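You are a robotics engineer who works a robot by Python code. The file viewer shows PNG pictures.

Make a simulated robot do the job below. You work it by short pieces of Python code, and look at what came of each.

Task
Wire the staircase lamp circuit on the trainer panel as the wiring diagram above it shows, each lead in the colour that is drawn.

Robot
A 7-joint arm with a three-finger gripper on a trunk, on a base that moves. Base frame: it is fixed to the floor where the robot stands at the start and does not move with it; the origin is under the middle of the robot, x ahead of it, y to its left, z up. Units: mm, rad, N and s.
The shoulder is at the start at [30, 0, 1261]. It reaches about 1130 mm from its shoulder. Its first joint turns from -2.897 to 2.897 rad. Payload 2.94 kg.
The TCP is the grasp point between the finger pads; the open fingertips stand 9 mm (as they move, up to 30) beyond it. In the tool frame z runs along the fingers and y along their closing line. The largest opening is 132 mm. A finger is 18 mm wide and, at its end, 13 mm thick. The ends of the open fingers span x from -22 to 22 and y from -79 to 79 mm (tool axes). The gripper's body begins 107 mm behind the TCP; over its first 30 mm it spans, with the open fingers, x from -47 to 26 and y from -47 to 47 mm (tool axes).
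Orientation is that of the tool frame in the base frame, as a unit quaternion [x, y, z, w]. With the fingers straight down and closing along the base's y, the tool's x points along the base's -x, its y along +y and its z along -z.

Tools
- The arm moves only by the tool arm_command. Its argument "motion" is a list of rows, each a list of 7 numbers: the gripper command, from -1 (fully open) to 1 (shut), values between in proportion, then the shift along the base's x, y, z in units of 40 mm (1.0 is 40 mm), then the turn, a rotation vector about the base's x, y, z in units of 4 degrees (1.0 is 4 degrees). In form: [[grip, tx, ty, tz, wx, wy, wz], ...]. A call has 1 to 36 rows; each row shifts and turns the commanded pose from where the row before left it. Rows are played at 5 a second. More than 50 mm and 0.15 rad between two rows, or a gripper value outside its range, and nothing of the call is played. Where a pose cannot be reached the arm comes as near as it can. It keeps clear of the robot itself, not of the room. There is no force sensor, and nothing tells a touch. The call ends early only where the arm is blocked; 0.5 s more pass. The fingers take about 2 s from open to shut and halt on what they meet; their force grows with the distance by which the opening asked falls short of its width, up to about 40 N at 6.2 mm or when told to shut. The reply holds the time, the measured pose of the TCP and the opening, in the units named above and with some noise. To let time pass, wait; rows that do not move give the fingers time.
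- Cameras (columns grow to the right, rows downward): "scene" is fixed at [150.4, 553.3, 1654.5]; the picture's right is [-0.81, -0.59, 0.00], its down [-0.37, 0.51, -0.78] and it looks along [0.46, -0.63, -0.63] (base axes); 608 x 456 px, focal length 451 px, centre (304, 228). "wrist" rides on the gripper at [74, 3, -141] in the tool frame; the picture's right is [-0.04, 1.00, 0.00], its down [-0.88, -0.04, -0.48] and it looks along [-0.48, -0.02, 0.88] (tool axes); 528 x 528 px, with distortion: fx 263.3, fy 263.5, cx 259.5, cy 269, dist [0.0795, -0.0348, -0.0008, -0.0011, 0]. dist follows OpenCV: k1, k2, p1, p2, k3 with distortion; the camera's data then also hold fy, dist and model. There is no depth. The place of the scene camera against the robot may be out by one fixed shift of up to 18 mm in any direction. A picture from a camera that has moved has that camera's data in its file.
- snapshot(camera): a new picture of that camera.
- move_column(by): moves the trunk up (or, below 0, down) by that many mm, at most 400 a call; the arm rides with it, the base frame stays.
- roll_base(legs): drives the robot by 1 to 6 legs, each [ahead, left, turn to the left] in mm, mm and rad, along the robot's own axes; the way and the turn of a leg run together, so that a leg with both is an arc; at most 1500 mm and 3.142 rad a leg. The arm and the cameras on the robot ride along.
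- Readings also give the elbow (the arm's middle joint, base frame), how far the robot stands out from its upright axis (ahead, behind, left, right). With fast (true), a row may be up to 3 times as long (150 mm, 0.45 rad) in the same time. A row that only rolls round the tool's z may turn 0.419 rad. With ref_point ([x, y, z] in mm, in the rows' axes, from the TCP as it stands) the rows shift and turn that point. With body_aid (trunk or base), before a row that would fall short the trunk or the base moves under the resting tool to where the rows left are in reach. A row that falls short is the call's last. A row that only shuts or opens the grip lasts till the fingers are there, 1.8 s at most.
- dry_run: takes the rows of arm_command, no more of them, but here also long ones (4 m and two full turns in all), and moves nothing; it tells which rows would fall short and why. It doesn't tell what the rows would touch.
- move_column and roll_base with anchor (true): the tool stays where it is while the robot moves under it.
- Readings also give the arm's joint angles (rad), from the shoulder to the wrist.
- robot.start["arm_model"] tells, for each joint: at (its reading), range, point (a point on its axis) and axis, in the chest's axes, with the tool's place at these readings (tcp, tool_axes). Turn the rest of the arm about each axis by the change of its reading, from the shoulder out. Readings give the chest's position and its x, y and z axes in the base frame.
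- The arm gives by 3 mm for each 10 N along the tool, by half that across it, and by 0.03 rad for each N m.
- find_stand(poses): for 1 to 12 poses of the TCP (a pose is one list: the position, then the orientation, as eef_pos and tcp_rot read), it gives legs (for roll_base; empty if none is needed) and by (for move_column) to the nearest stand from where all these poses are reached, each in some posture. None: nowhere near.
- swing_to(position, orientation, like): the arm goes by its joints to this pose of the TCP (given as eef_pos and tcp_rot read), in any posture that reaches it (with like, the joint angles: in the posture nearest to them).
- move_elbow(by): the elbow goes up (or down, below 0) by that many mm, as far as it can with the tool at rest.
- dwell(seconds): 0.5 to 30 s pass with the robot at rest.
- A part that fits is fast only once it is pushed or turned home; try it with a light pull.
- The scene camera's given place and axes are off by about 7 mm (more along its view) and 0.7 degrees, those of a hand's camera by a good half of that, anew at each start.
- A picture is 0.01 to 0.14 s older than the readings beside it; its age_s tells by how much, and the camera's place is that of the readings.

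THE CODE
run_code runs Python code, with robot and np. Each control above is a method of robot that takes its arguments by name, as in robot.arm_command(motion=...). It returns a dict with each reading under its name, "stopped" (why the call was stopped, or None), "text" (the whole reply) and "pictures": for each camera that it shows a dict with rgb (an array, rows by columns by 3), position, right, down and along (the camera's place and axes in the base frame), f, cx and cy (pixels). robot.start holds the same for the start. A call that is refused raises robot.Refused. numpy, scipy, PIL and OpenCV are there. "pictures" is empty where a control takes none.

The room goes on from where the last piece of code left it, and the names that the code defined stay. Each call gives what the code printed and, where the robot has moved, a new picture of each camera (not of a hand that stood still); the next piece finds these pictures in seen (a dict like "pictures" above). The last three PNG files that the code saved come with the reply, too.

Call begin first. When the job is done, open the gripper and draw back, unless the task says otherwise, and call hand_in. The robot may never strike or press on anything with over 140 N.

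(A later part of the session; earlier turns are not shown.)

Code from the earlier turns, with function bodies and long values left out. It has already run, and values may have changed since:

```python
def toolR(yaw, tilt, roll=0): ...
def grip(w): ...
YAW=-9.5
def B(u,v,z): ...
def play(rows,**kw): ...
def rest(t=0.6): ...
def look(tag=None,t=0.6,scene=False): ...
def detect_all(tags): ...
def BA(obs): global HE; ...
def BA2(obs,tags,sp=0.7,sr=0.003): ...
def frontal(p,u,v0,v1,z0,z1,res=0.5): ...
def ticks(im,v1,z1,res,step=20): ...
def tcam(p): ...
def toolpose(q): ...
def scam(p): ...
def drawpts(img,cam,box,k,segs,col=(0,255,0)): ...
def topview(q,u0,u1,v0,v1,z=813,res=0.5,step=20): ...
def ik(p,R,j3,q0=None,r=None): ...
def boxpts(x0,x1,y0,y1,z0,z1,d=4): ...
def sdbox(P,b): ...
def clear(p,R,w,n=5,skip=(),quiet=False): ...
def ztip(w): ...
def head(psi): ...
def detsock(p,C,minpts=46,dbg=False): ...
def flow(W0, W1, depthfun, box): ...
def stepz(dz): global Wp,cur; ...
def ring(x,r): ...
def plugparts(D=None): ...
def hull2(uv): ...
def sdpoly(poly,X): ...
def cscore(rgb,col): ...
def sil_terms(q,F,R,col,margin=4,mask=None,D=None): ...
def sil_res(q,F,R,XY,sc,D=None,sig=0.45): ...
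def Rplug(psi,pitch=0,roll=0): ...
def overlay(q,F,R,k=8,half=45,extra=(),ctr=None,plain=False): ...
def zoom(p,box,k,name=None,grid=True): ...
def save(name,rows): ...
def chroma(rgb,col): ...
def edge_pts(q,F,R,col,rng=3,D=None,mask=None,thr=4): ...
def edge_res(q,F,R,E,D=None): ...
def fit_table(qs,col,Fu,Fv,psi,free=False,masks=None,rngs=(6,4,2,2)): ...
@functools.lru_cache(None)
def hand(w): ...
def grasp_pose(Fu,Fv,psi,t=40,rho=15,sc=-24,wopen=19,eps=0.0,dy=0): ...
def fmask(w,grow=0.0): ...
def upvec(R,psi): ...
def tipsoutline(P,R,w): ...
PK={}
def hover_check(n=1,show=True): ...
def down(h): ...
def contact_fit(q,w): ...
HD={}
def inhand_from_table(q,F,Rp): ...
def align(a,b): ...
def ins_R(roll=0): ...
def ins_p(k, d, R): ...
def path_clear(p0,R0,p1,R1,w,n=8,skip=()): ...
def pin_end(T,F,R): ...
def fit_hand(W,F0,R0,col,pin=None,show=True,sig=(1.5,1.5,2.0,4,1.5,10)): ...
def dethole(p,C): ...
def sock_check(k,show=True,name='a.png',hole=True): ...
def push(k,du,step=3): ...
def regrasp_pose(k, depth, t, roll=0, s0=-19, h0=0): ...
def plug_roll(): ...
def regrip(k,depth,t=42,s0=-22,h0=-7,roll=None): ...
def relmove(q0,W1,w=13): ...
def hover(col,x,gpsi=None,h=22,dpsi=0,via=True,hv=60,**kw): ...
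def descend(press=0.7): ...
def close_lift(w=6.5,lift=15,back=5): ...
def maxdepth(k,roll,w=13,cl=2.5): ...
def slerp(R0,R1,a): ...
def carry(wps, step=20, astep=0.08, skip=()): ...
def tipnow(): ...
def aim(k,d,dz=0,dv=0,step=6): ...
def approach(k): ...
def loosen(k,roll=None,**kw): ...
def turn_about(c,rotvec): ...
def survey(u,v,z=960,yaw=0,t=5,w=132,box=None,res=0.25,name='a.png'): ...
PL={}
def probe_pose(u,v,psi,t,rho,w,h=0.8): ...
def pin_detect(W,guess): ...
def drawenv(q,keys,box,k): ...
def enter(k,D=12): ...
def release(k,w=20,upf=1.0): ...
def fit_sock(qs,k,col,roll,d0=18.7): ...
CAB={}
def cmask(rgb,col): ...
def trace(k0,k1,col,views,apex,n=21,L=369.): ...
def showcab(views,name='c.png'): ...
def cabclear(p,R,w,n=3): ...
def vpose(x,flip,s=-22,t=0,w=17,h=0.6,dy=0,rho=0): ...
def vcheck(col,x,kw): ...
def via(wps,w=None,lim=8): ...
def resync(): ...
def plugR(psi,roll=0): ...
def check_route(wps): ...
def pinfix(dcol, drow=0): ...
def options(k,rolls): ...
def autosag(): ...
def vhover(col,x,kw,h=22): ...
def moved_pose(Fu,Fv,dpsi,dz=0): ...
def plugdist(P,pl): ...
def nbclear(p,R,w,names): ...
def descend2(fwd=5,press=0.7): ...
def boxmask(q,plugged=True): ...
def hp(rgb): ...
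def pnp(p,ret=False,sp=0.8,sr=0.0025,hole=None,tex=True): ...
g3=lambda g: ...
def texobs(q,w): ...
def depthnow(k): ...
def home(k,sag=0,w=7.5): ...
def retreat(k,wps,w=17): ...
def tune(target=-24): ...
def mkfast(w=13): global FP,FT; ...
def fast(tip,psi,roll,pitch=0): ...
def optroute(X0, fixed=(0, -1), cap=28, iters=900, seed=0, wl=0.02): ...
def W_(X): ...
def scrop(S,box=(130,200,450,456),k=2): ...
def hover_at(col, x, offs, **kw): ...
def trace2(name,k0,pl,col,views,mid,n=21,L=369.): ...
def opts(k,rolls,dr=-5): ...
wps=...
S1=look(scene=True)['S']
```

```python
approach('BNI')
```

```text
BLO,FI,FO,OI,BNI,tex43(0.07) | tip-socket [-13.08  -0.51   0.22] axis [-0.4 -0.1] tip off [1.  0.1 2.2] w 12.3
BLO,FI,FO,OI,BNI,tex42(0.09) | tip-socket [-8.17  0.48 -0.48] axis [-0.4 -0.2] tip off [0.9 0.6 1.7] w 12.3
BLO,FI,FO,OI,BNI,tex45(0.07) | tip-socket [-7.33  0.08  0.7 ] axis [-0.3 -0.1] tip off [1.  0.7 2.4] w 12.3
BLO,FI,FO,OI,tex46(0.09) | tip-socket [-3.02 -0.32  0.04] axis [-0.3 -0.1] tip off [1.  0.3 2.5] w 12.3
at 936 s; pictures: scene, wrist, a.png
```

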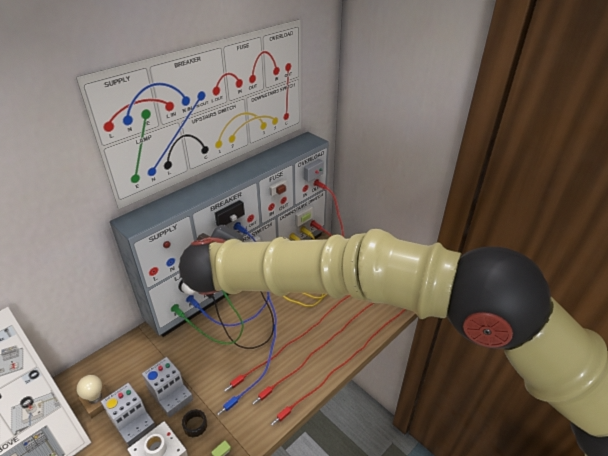

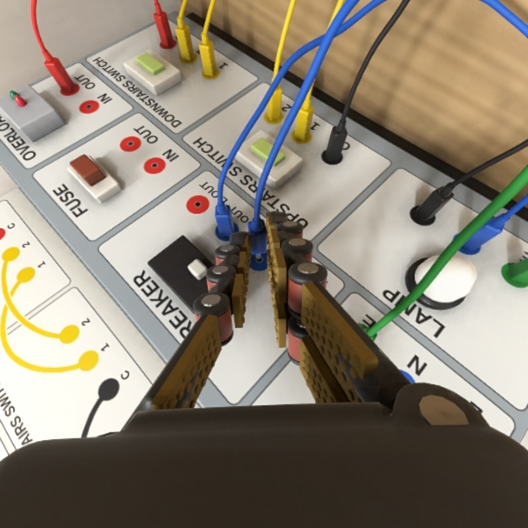

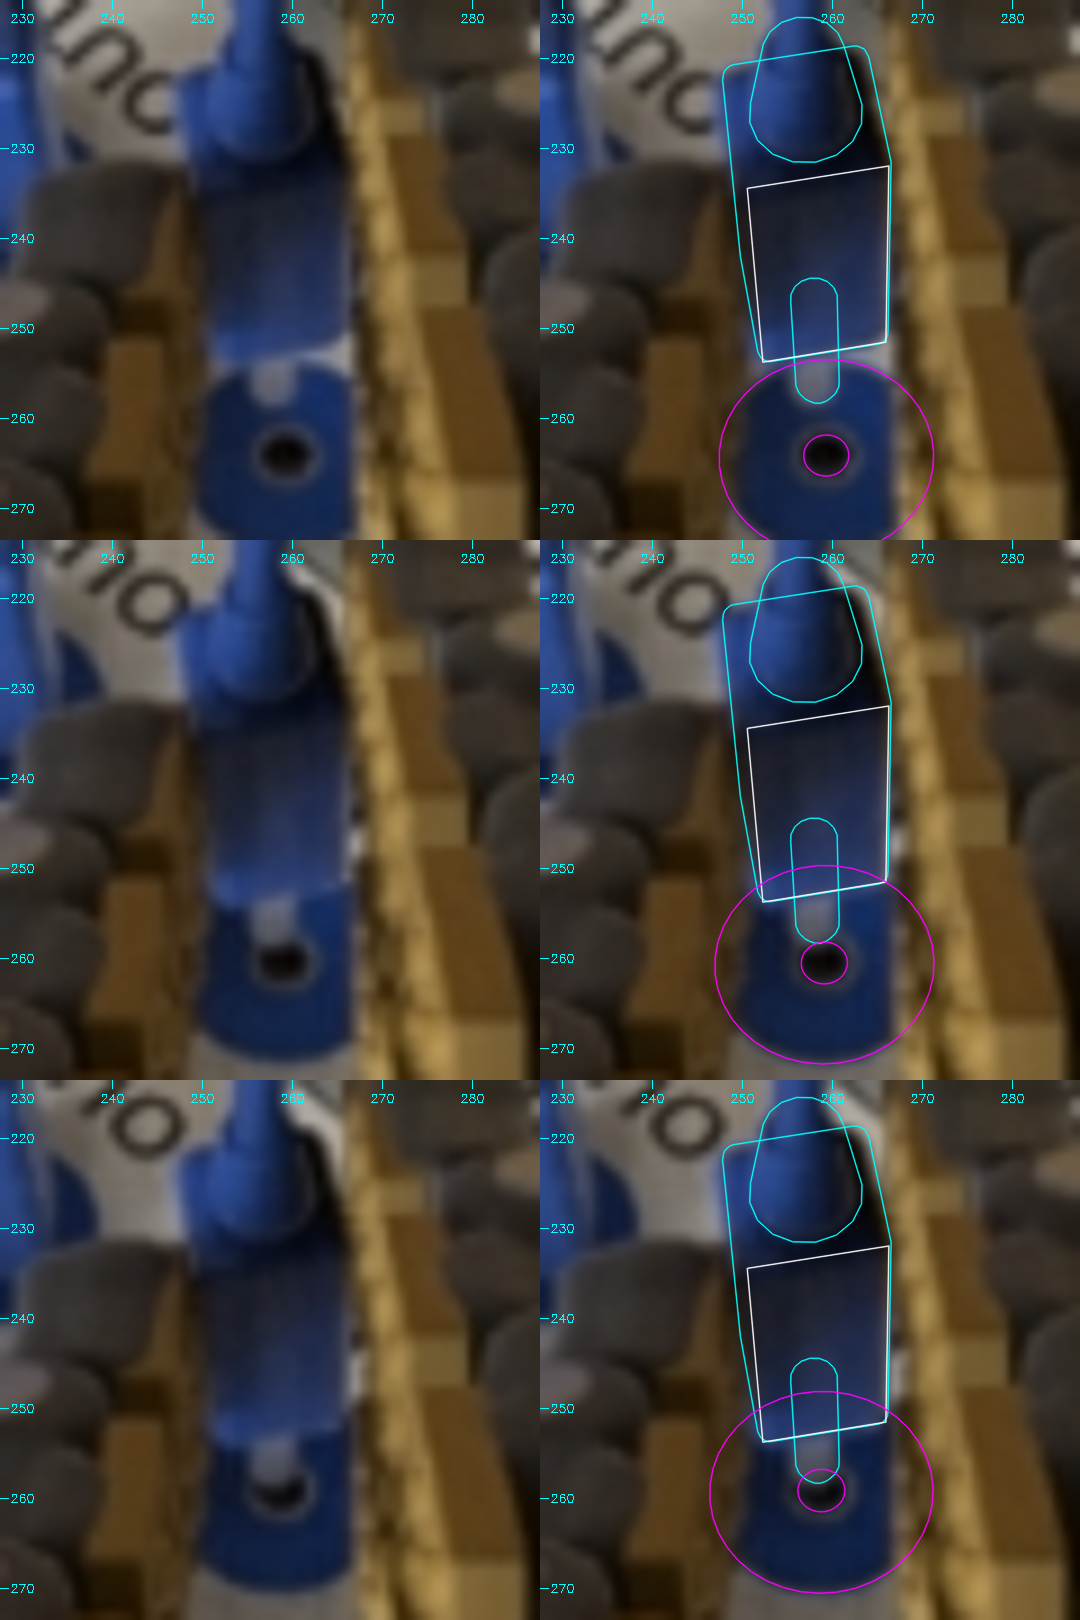

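```python
pinfix(-0.35,0.35); ok=enter('BNI',12); print(ok,HD['e'],plug_roll())
if HD['e'][0]>10.3: loosen('BNI',roll=-53)
```

```text
BLO,FI,FO,OI,tex48(0.07) | tip-socket [ 0.76 -0.03 -0.51] axis [-0.3 -0. ] tip off [0.8 0.3 2. ] w 12.3
BLO,FI,FO,OI,tex51(0.08) | tip-socket [ 3.87 -0.07 -0.58] axis [-0.3 -0.1] tip off [0.4 0.3 1.9] w 12.3
BLO,FI,FO,OI,tex51(0.08) | tip-socket [ 7.34 -0.04 -0.52] axis [-0.4 -0.3] tip off [0.4 0.3 1.9] w 12.3
BLO,FI,FO,OI,tex51(0.07) | tip-socket [10.37 -0.02 -0.42] axis [-0.4 -0.4] tip off [-0.1  0.3  2. ] w 12.3
BLO,FI,FO,OI,tex54(0.08) | tip-socket [11.45  0.02 -0.37] axis [-0.5 -0.4] tip off [-0.7  0.4  2.1] w 12.3
True [11.45   0.022 -0.372] -54.867139847449494
BLO,FI,FO,OI,tex51(0.09) | tip-socket [11.   -0.15 -0.17] axis [-0.3 -0.1] tip off [0.6 0.2 2.3] w 18.1
roll -53 clear: [(5.7, 'Btip', 'panel'), (11.5, 'Ttip', 'BNO'), (13.8, 'Ttip', 'brk'), (14.5, 'T', 'brk')]
BLO,FI,FO,OI,tex45(0.06) | tip-socket [11.72  0.54  0.38] axis [0.2 0.2] tip off [0.9 0.7 2.7] w 18.1
at 947 s; pictures: scene, wrist, b.png, a.png
```

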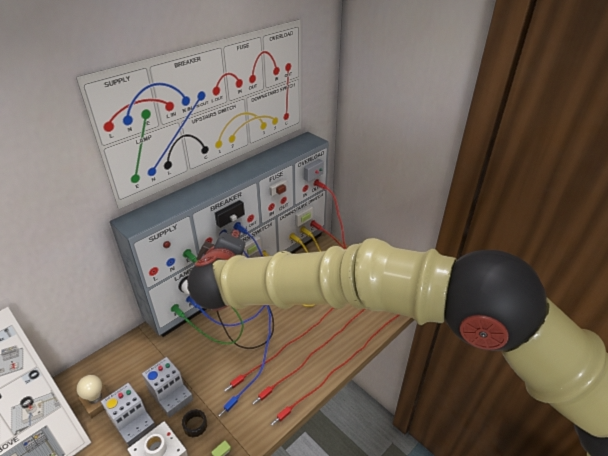

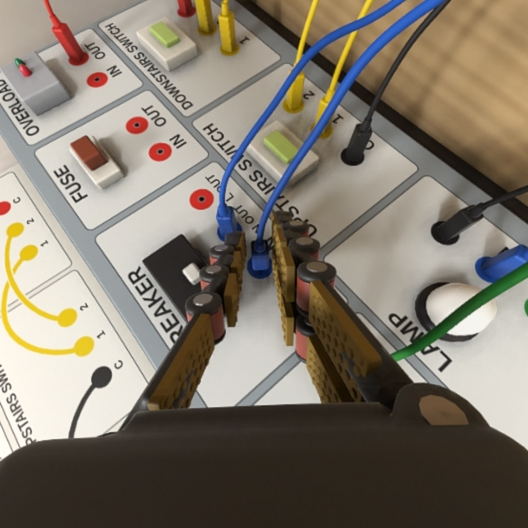

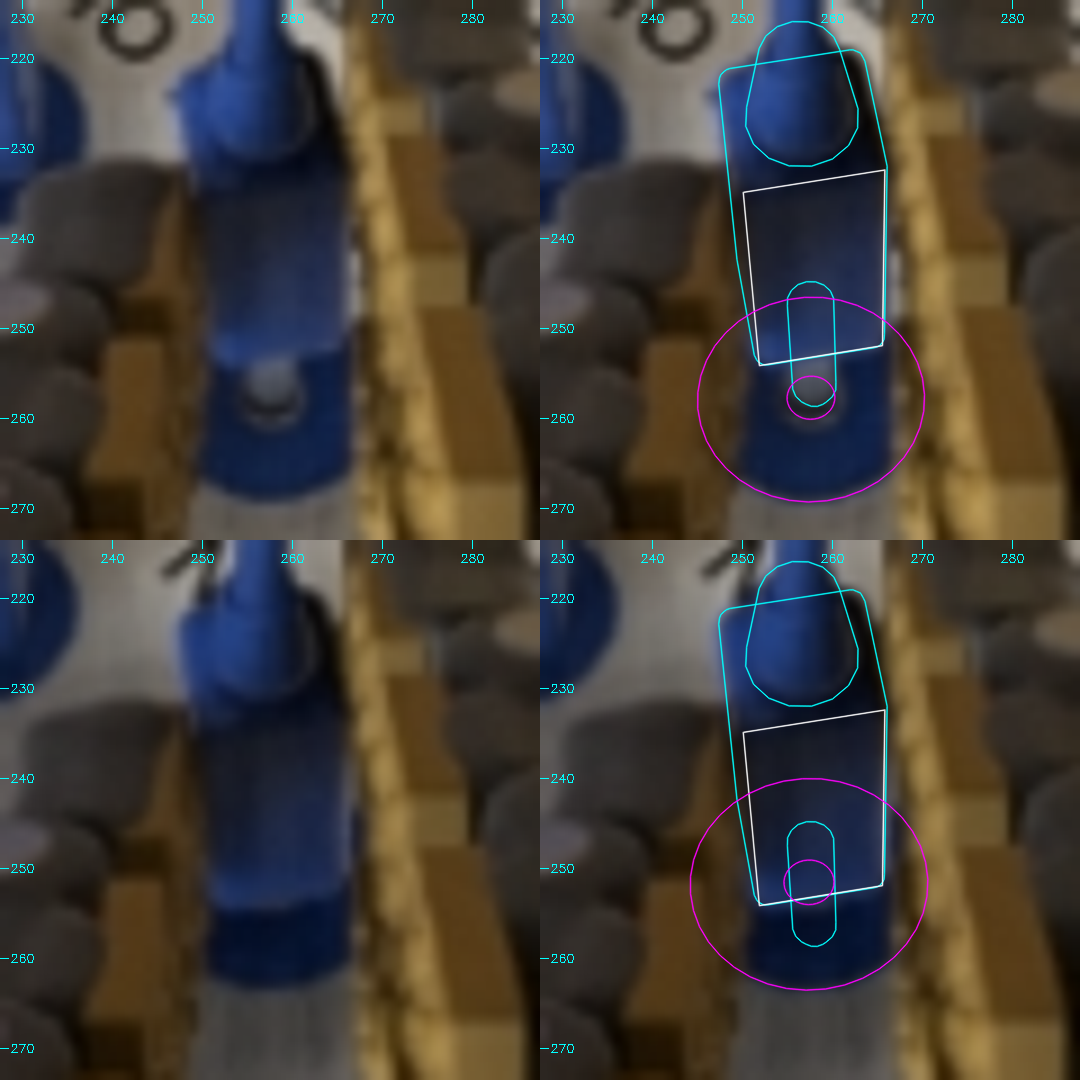

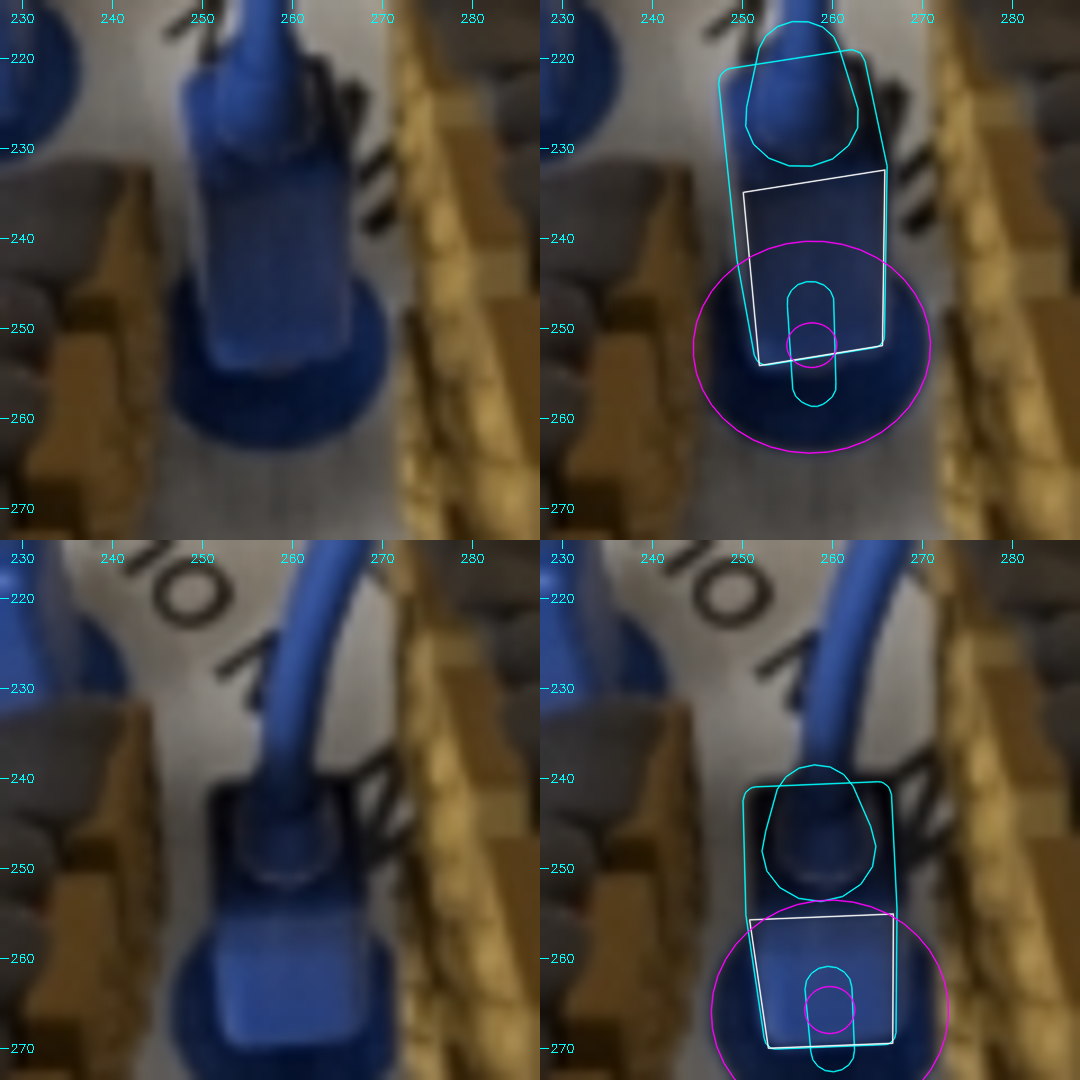

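```python
print(home('BNI',sag=0.5))
rows=retreat('BNI',[(-14,10,7),(-45,30,28),(-100,50,45)],w=19)
```

```text
BLO,FI,FO,OI,tex46(0.07) | tip-socket [11.82 -0.71 -0.51] axis [-0.6 -0.3] tip off [1.  0.1 2.2] w 12.3
BLO,FI,FO,OI,tex51(0.07) | tip-socket [17.65 -0.84 -0.57] axis [-1.1 -0.4] tip off [-5.1 -0.1  2.2] w 12.3
push log (asked, moved) [(3.0, 0.5), (6.0, 3.7), (8.0, 5.3), (10.0, 5.9), (12.0, 5.9)] depth 11.8 -> 17.7 pull moved -0.37 after -0.02 ['BLO', 'FI', 'FO', 'OI', 'tex47(0.07)']
True
(-14, 10, 7) 9.0 (22, 'Ttip', 'LN-BNO')
(-45, 30, 28) 17.2 (34, 'B', 'SE-LE')
(-100, 50, 45) 40.8 (43, 'B', 'SE-LE')
at 960 s; pictures: scene, wrist, b.png
```

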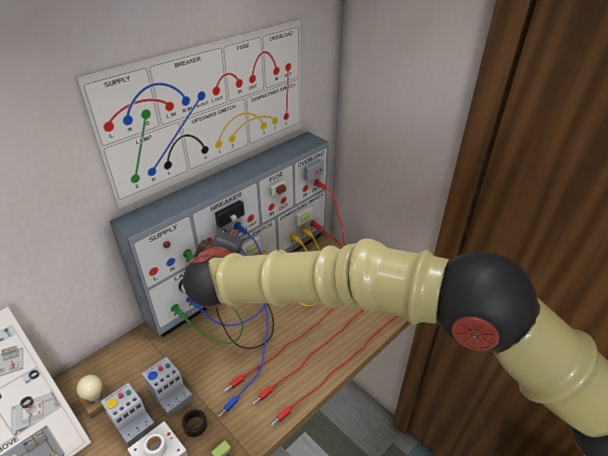

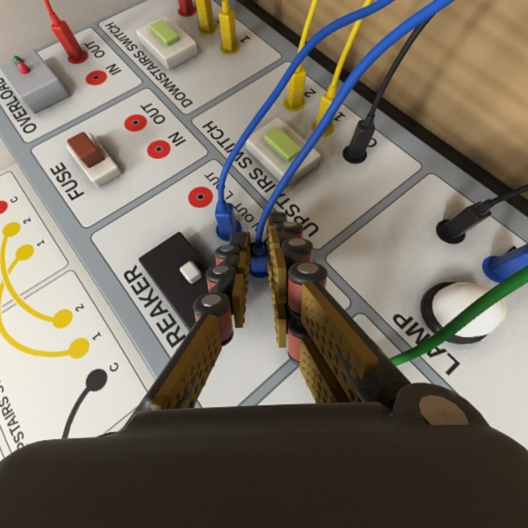

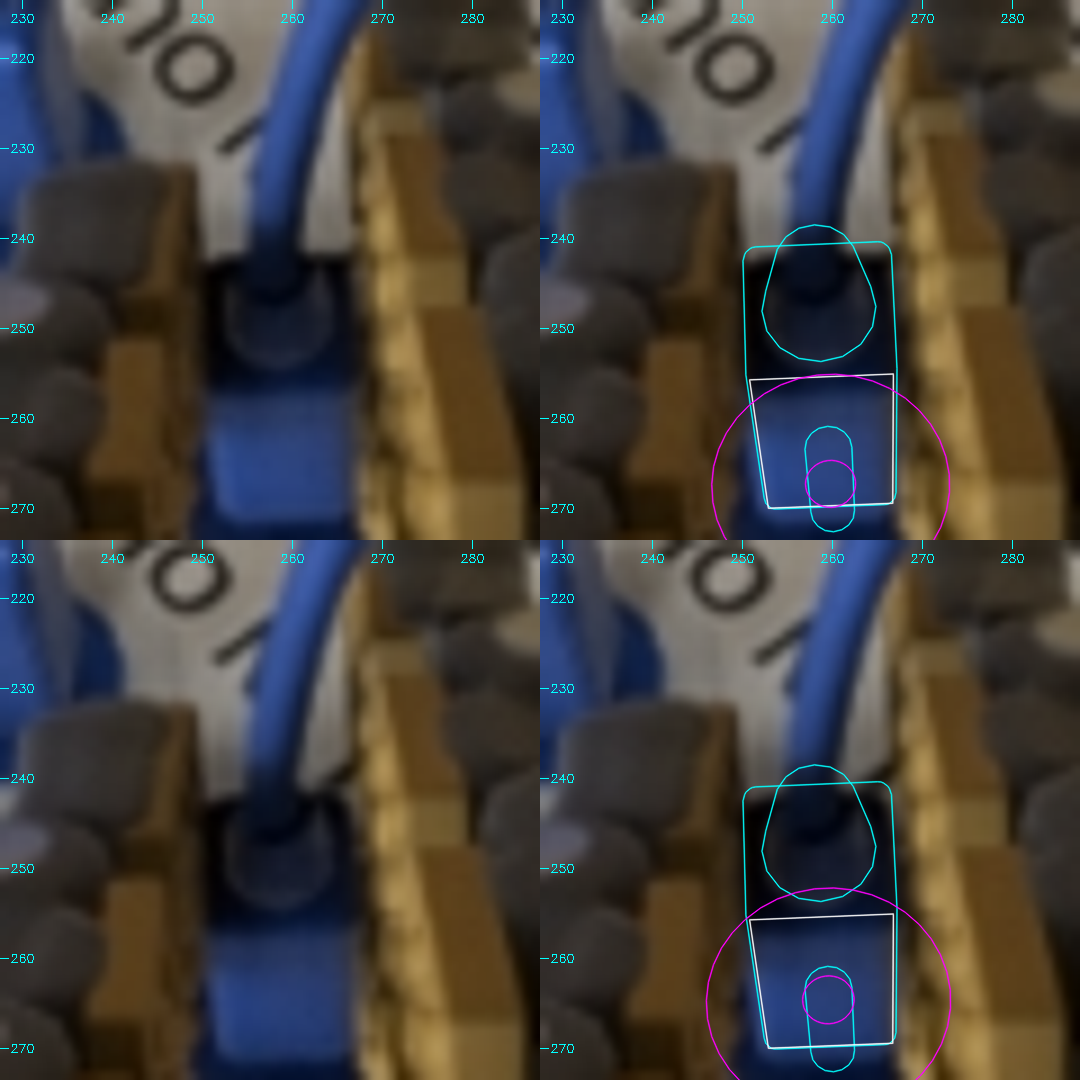

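```python
grip(19); play(rows)
via([((-235,200,1040),toolR(YAW,28,-15))],19)
qa=survey(-260,215,985,yaw=0,t=14,w=132,box=(-340,-130,90,340),res=0.28); Sa=scam(qa['S'])
```

```text
via [72.6]
[]
at 969 s; pictures: scene, wrist, a.png
```

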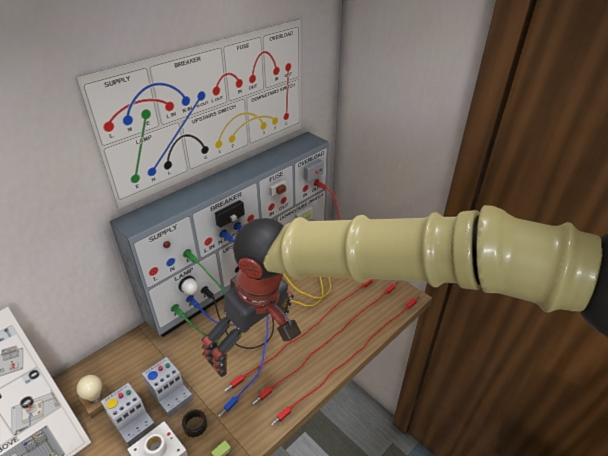

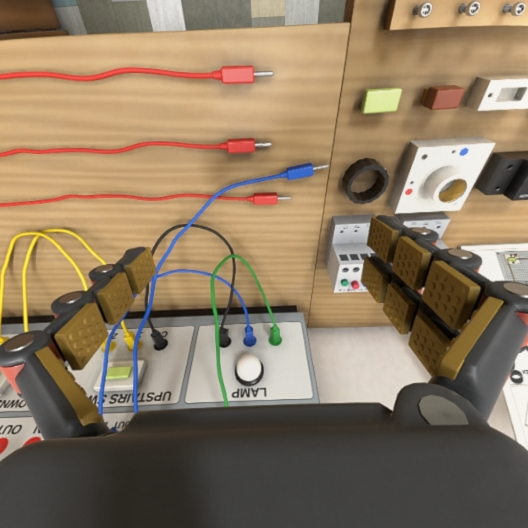

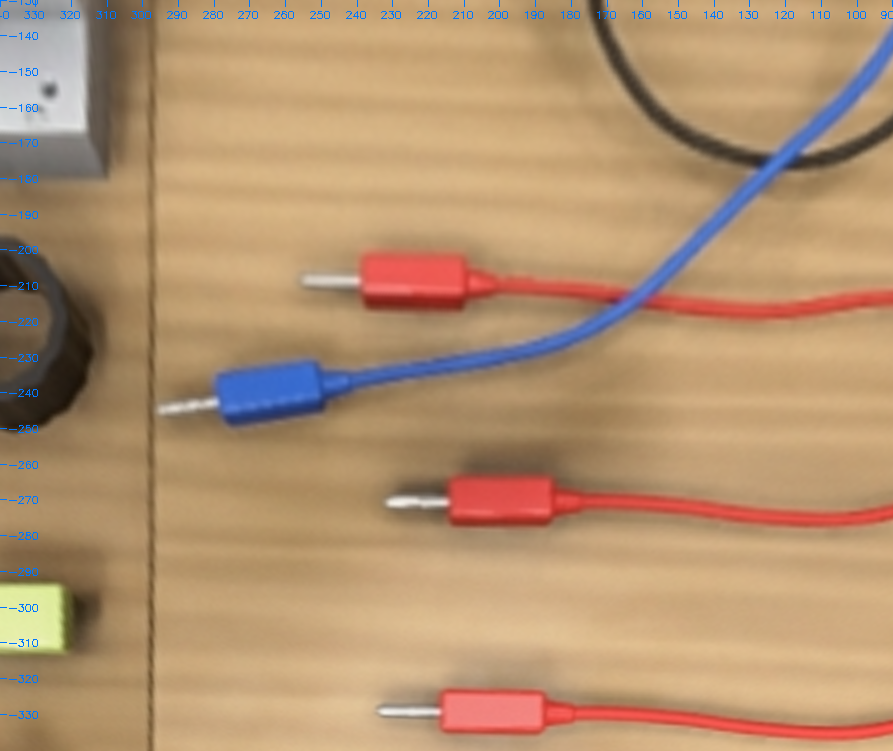

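```python
x,F,Rp,e=fit_table([qa],'blue',-241,279,97,masks=[fmask(131)]); print(x,e); PL['b7L']=tuple(x)
qb=survey(-300,235,960,yaw=25,t=34,w=132); Sb=scam(qb['S'])
trace2('own','BNI',x,'blue',[qa,qb,Sb],(-190,125,880)); showcab([qa,qb,Sb]); CAB['own']=CAB['own'][:-3]
for t in (38,):
  for rho in (6,8,10):
    pg,Rg,dep=grasp_pose(*x,t=t,rho=rho,wopen=18); print(rho,nbclear(pg,Rg,18,['r6L','r8L'])[:2],cabclear(pg,Rg,18,3),clear(pg,Rg,18,quiet=True,skip=('table',)))
```

```text
[-240.538  279.334   99.071] (47, 0.11)
['SL', 'SN']
own [[-38, 80, 1006], [-72, 78, 993], [-100, 78, 969], [-122, 81, 939], [-141, 89, 909], [-163, 98, 880], [-183, 115, 854], [-201, 140, 833], [-221, 167, 817], [-231, 203, 810], [-235, 242, 807]]
6 [(4.9, 'Ttip', 'r6L'), (11.7, 'T', 'r6L')] [(8, 'palm', 'SE-LE'), (22, 'cam', 'own'), (25, 'T', 'SE-LE')] 33.74100369126364
8 [(4.6, 'Ttip', 'r6L'), (10.9, 'T', 'r6L')] [(4, 'palm', 'SE-LE'), (20, 'cam', 'own'), (23, 'T', 'SE-LE')] 33.63436527857573
10 [(4.2, 'Ttip', 'r6L'), (10.1, 'T', 'r6L')] [(0, 'palm', 'SE-LE'), (17, 'cam', 'own'), (22, 'T', 'SE-LE')] 33.53061417225297
at 971 s; pictures: scene, wrist, c.png
```

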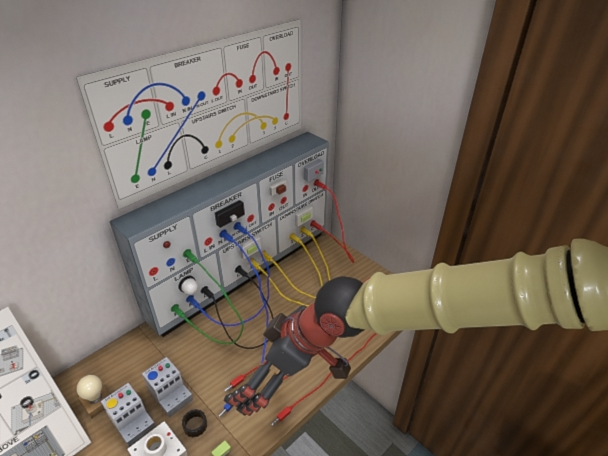

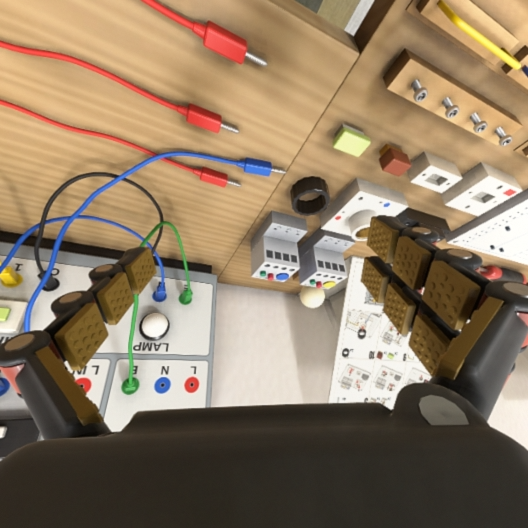

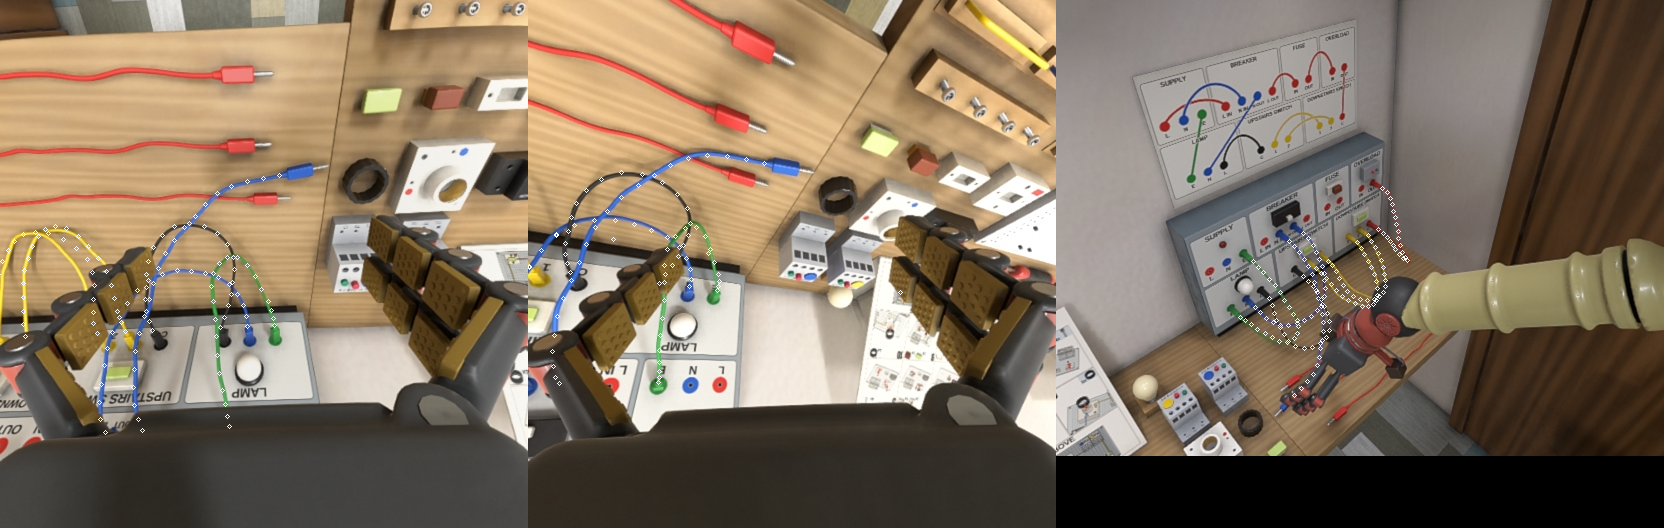

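```python
grip(18)
hover_at('blue',x,[(60,5,35),(16,0,0)],t=38,rho=8,sc=-24,wopen=18)
```

```text
(60, 5, 35) 54.2 (49, 'palm', 'SE-LE')
(16, 0, 0) 15.8 (7, 'palm', 'SE-LE')
[0.058, 0.452, 0.517, 1.136, 0.686, 1.288, -1.857]
sockets [] fit [-242.202  279.061   98.808] (60, 0.24) to go (fwd,left,up) [  2.054   1.995 -20.048] rot [ 0.217 -0.18  -0.06 ] off [ 1.013 -1.965  3.731] depth 4.9
at 977 s; pictures: scene, wrist, a.png
```

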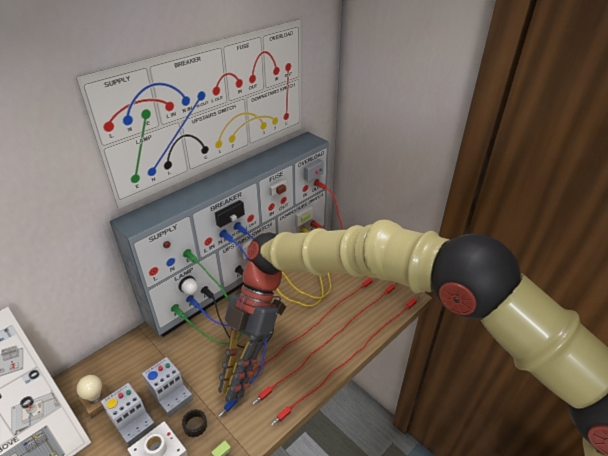

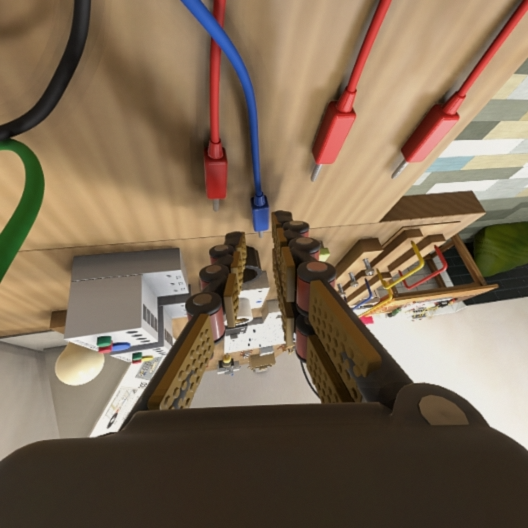

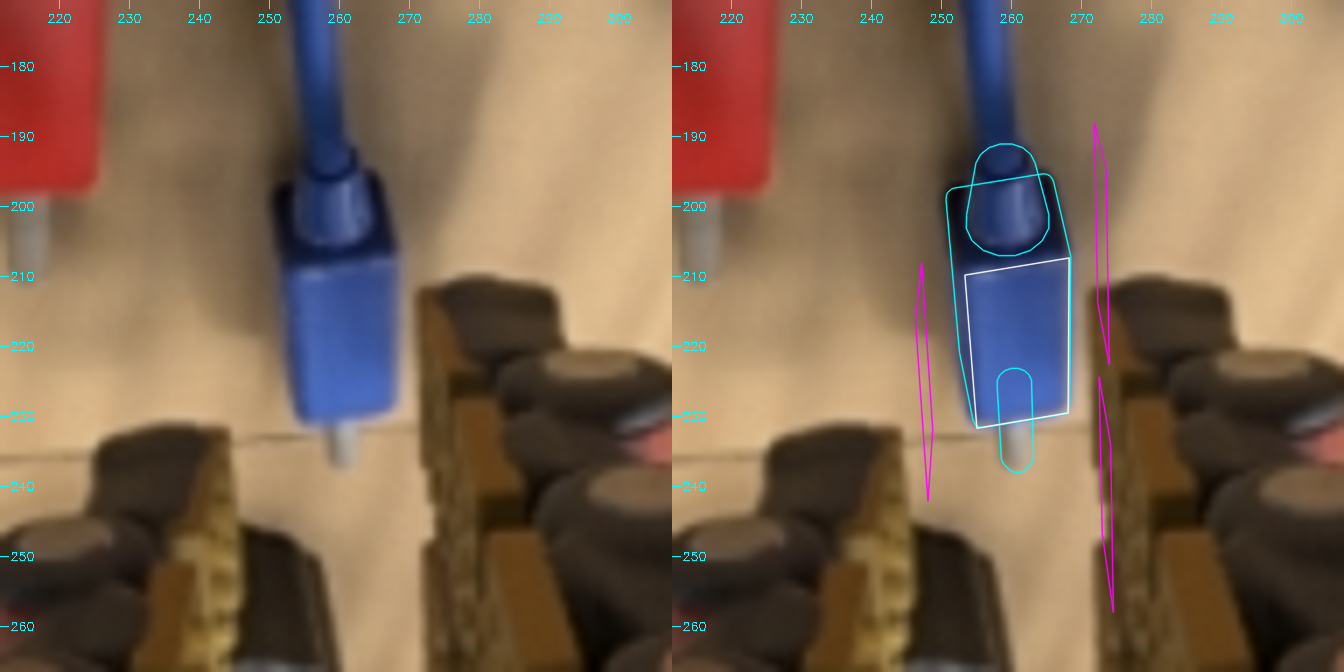

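```python
descend()
```

```text
sockets [] fit [-242.368  278.134   98.837] (61, 0.15) to go (fwd,left,up) [-0.248 -0.457 -7.49 ] rot [ 0.172 -0.115 -0.002] off [ 0.308 -2.723  3.289] depth 4.9
sockets [] fit [-241.281  277.852   99.095] (60, 0.24) to go (fwd,left,up) [-0.274 -0.413 -0.033] rot [ 0.093 -0.184  0.28 ] off [ 1.248 -2.861  4.325] depth 4.9
low was 0.1 fit [-241.23   277.602   99.111] (60, 0.24) sc -23.5 thumb corner above axis 1.0
w 18.1
at 979 s; pictures: scene, wrist, a.png
```

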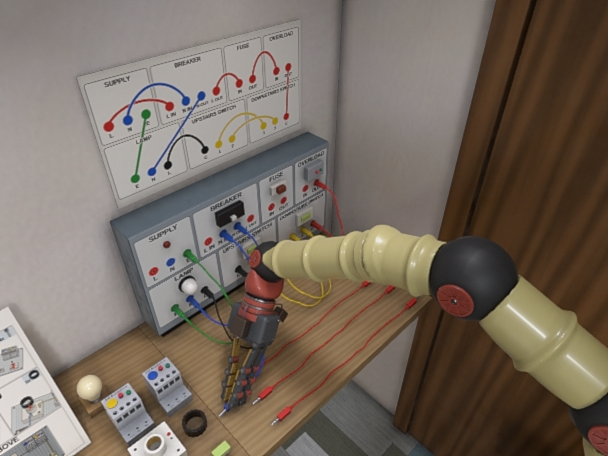

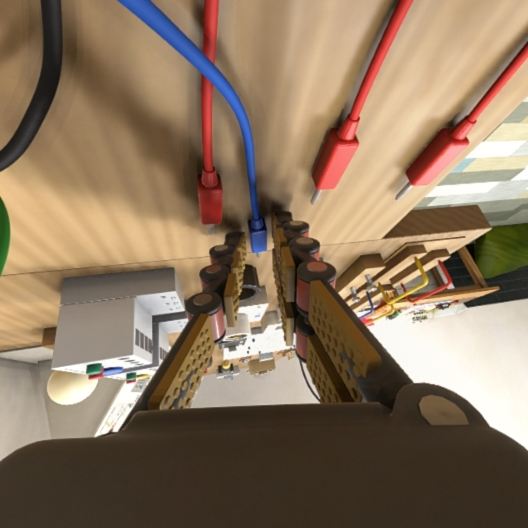

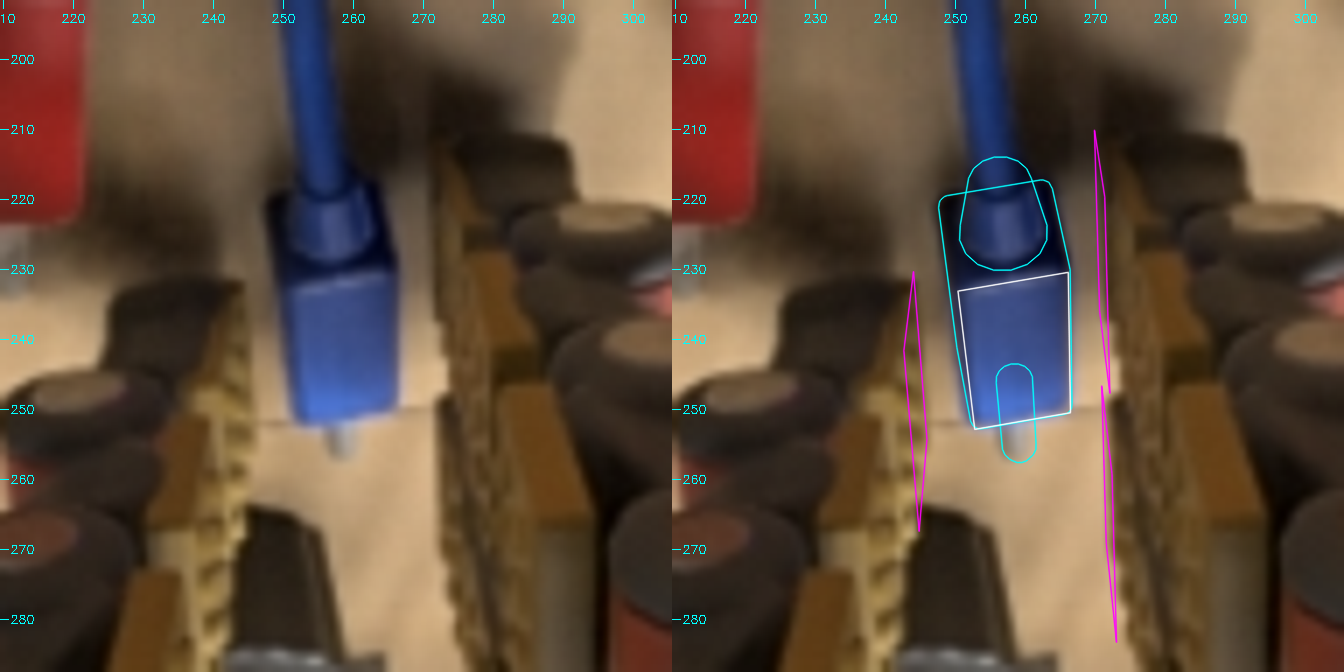

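```python
close_lift(lift=15,back=6)
del CAB['own']
opts('SN',(-30,-20,-10,0,10,20),dr=-4)
```

```text
w 12.4 12.4
pin seen at [259.372 256.739] 0.24
in hand: change [-0.097 -0.271 -0.108  0.761  1.336 -3.052] 59 0.24 tip [-23.205   0.061  53.686] end px [259.359 256.769] tilt 39.4 yaw 0.6
-30 15.3 clear: [(5.4, 'Btip', 'panel'), (14.7, 'Ttip', 'SE'), (15.8, 'Ttip', 'panel')]
   regrip clear: [(5.7, 'Btip', 'panel'), (10.4, 'Ttip', 'SE'), (15.3, 'Ttip', 'panel')]
   open clear: [(7.1, 'Ttip', 'SE'), (12.4, 'Btip', 'panel'), (20.1, 'T', 'SE')]
    [(14, 'Ttip', 'SE-LE')]
-20 15.3 clear: [(5.4, 'Btip', 'panel'), (12.6, 'Ttip', 'SE'), (15.8, 'Ttip', 'panel')]
   regrip clear: [(5.7, 'Btip', 'panel'), (10.8, 'Ttip', 'SE'), (15.3, 'Ttip', 'panel')]
   open clear: [(7.3, 'Ttip', 'SE'), (12.4, 'Btip', 'panel'), (17.1, 'T', 'SE')]
    [(15, 'Ttip', 'SE-LE')]
-10 15.3 clear: [(5.4, 'Btip', 'panel'), (11.7, 'Ttip', 'SE'), (13.0, 'Btip', 'led')]
   regrip clear: [(5.7, 'Btip', 'panel'), (11.9, 'Ttip', 'SE'), (13.2, 'T', 'SE')]
   open clear: [(8.4, 'Ttip', 'SE'), (12.4, 'Btip', 'panel'), (13.9, 'T', 'SE')]
    [(17, 'Ttip', 'SE-LE')]
0 15.3 clear: [(5.4, 'Btip', 'panel'), (9.4, 'Btip', 'led'), (9.7, 'B', 'led')]
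   regrip clear: [(5.7, 'Btip', 'panel'), (10.5, 'T', 'SE'), (13.9, 'Ttip', 'SE')]
   open clear: [(10.3, 'T', 'SE'), (10.4, 'Ttip', 'SE'), (12.4, 'Btip', 'panel')]
    [(16, 'T', 'SE-LE')]
10 15.3 clear: [(5.4, 'Btip', 'panel'), (8.0, 'Btip', 'led'), (8.1, 'B', 'led')]
   regrip clear: [(5.7, 'Btip', 'panel'), (7.5, 'T', 'SE'), (13.6, 'Ttip', 'SE')]
   open clear: [(6.6, 'T', 'SE'), (10.1, 'Ttip', 'SE'), (12.4, 'Btip', 'panel')]
    [(13, 'T', 'SE-LE')]
20 15.3 clear: [(4.7, 'T', 'SE'), (5.4, 'Btip', 'panel'), (5.9, 'Btip', 'led')]
   regrip clear: [(4.5, 'T', 'SE'), (5.7, 'Btip', 'panel'), (11.3, 'Ttip', 'SE')]
   open clear: [(2.6, 'T', 'SE'), (7.8, 'Ttip', 'SE'), (12.4, 'Btip', 'panel')]
    [(11, 'T', 'SE-LE')]
at 983 s; pictures: scene, wrist, b.png
```

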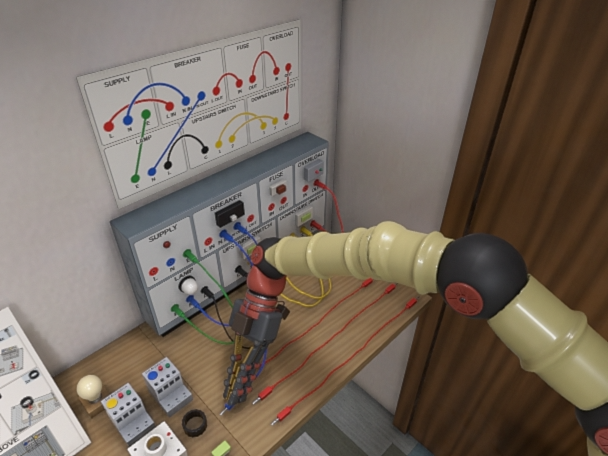

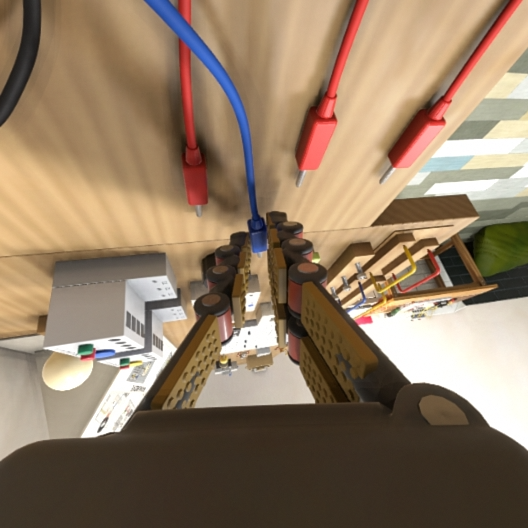

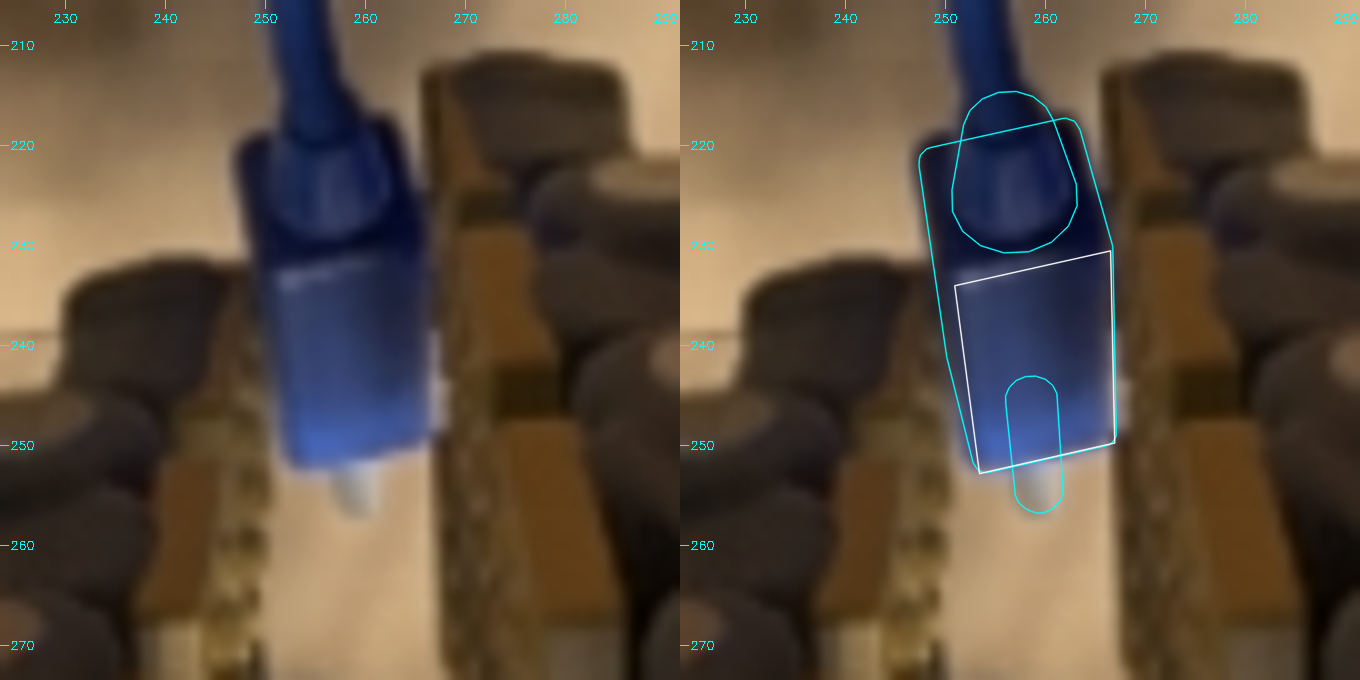

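```python
wps=[((-268,295,865),plugR(94,8)),((-280,275,945),plugR(66,4)),((-220,240,1020),plugR(32,-5)),((-125,218,1025),plugR(8,-12)),((-60,215,1009),plugR(1,-14)),((-28,214.8,1005.8),ins_R(-14))]
check_route(wps)
carry(wps[:4],step=16); S1=look(scene=True)['S']
carry(wps[4:],step=12)
HD['k']='SN'; sock_check('SN',show=False); approach('SN')
```

```text
(-268, 295, 865) 10.9 (16, 'palm', 'SE-LE')
(-280, 275, 945) 50.9 (58, 'palm', 'SE-LE')
(-220, 240, 1020) 126.1 (137, 'Ttip', 'SE-LE')
(-125, 218, 1025) 115.3 (79, 'Ttip', 'SE-LE')
(-60, 215, 1009) 52.4 (35, 'Ttip', 'SE-LE')
(-28, 214.8, 1005.8) 25.4 (25, 'Ttip', 'SE-LE')
path [10.9, 50.9, 126.1, 115.3]
[-0.246, 0.04, 0.419, 1.445, -0.559, 0.674, 0.55] 12.4
path [52.4, 25.4]
[-0.234, 0.326, 0.353, 1.145, -0.614, 0.822, 0.639] 12.4
BLI,BLO,SN,tex27(0.09) | tip-socket [-27.43  -1.07   3.37] axis [-0.3 -0.3] tip off [ 0.6 -1.1  3.4] w 12.4
BLI,BLO,SN,tex33(0.09) | tip-socket [-12.51   0.14  -0.77] axis [-0.4 -0.3] tip off [ 1.1 -1.   2.6] w 12.4
BLI,BLO,SN,tex39(0.09) | tip-socket [-7.84 -0.56  0.6 ] axis [-0.3 -0.3] tip off [ 1.2 -1.5  3.2] w 12.4
BLI,BLO,SN,tex37(0.11) | tip-socket [-7.54 -0.04  0.64] axis [-0.3 -0.3] tip off [ 1.2 -1.6  3.8] w 12.4
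BLI,BLO,tex37(0.07) | tip-socket [-3.3   0.72  0.  ] axis [-0.3 -0.2] tip off [ 0.9 -0.9  3.8] w 12.4
at 998 s; pictures: scene, wrist, a.png
```

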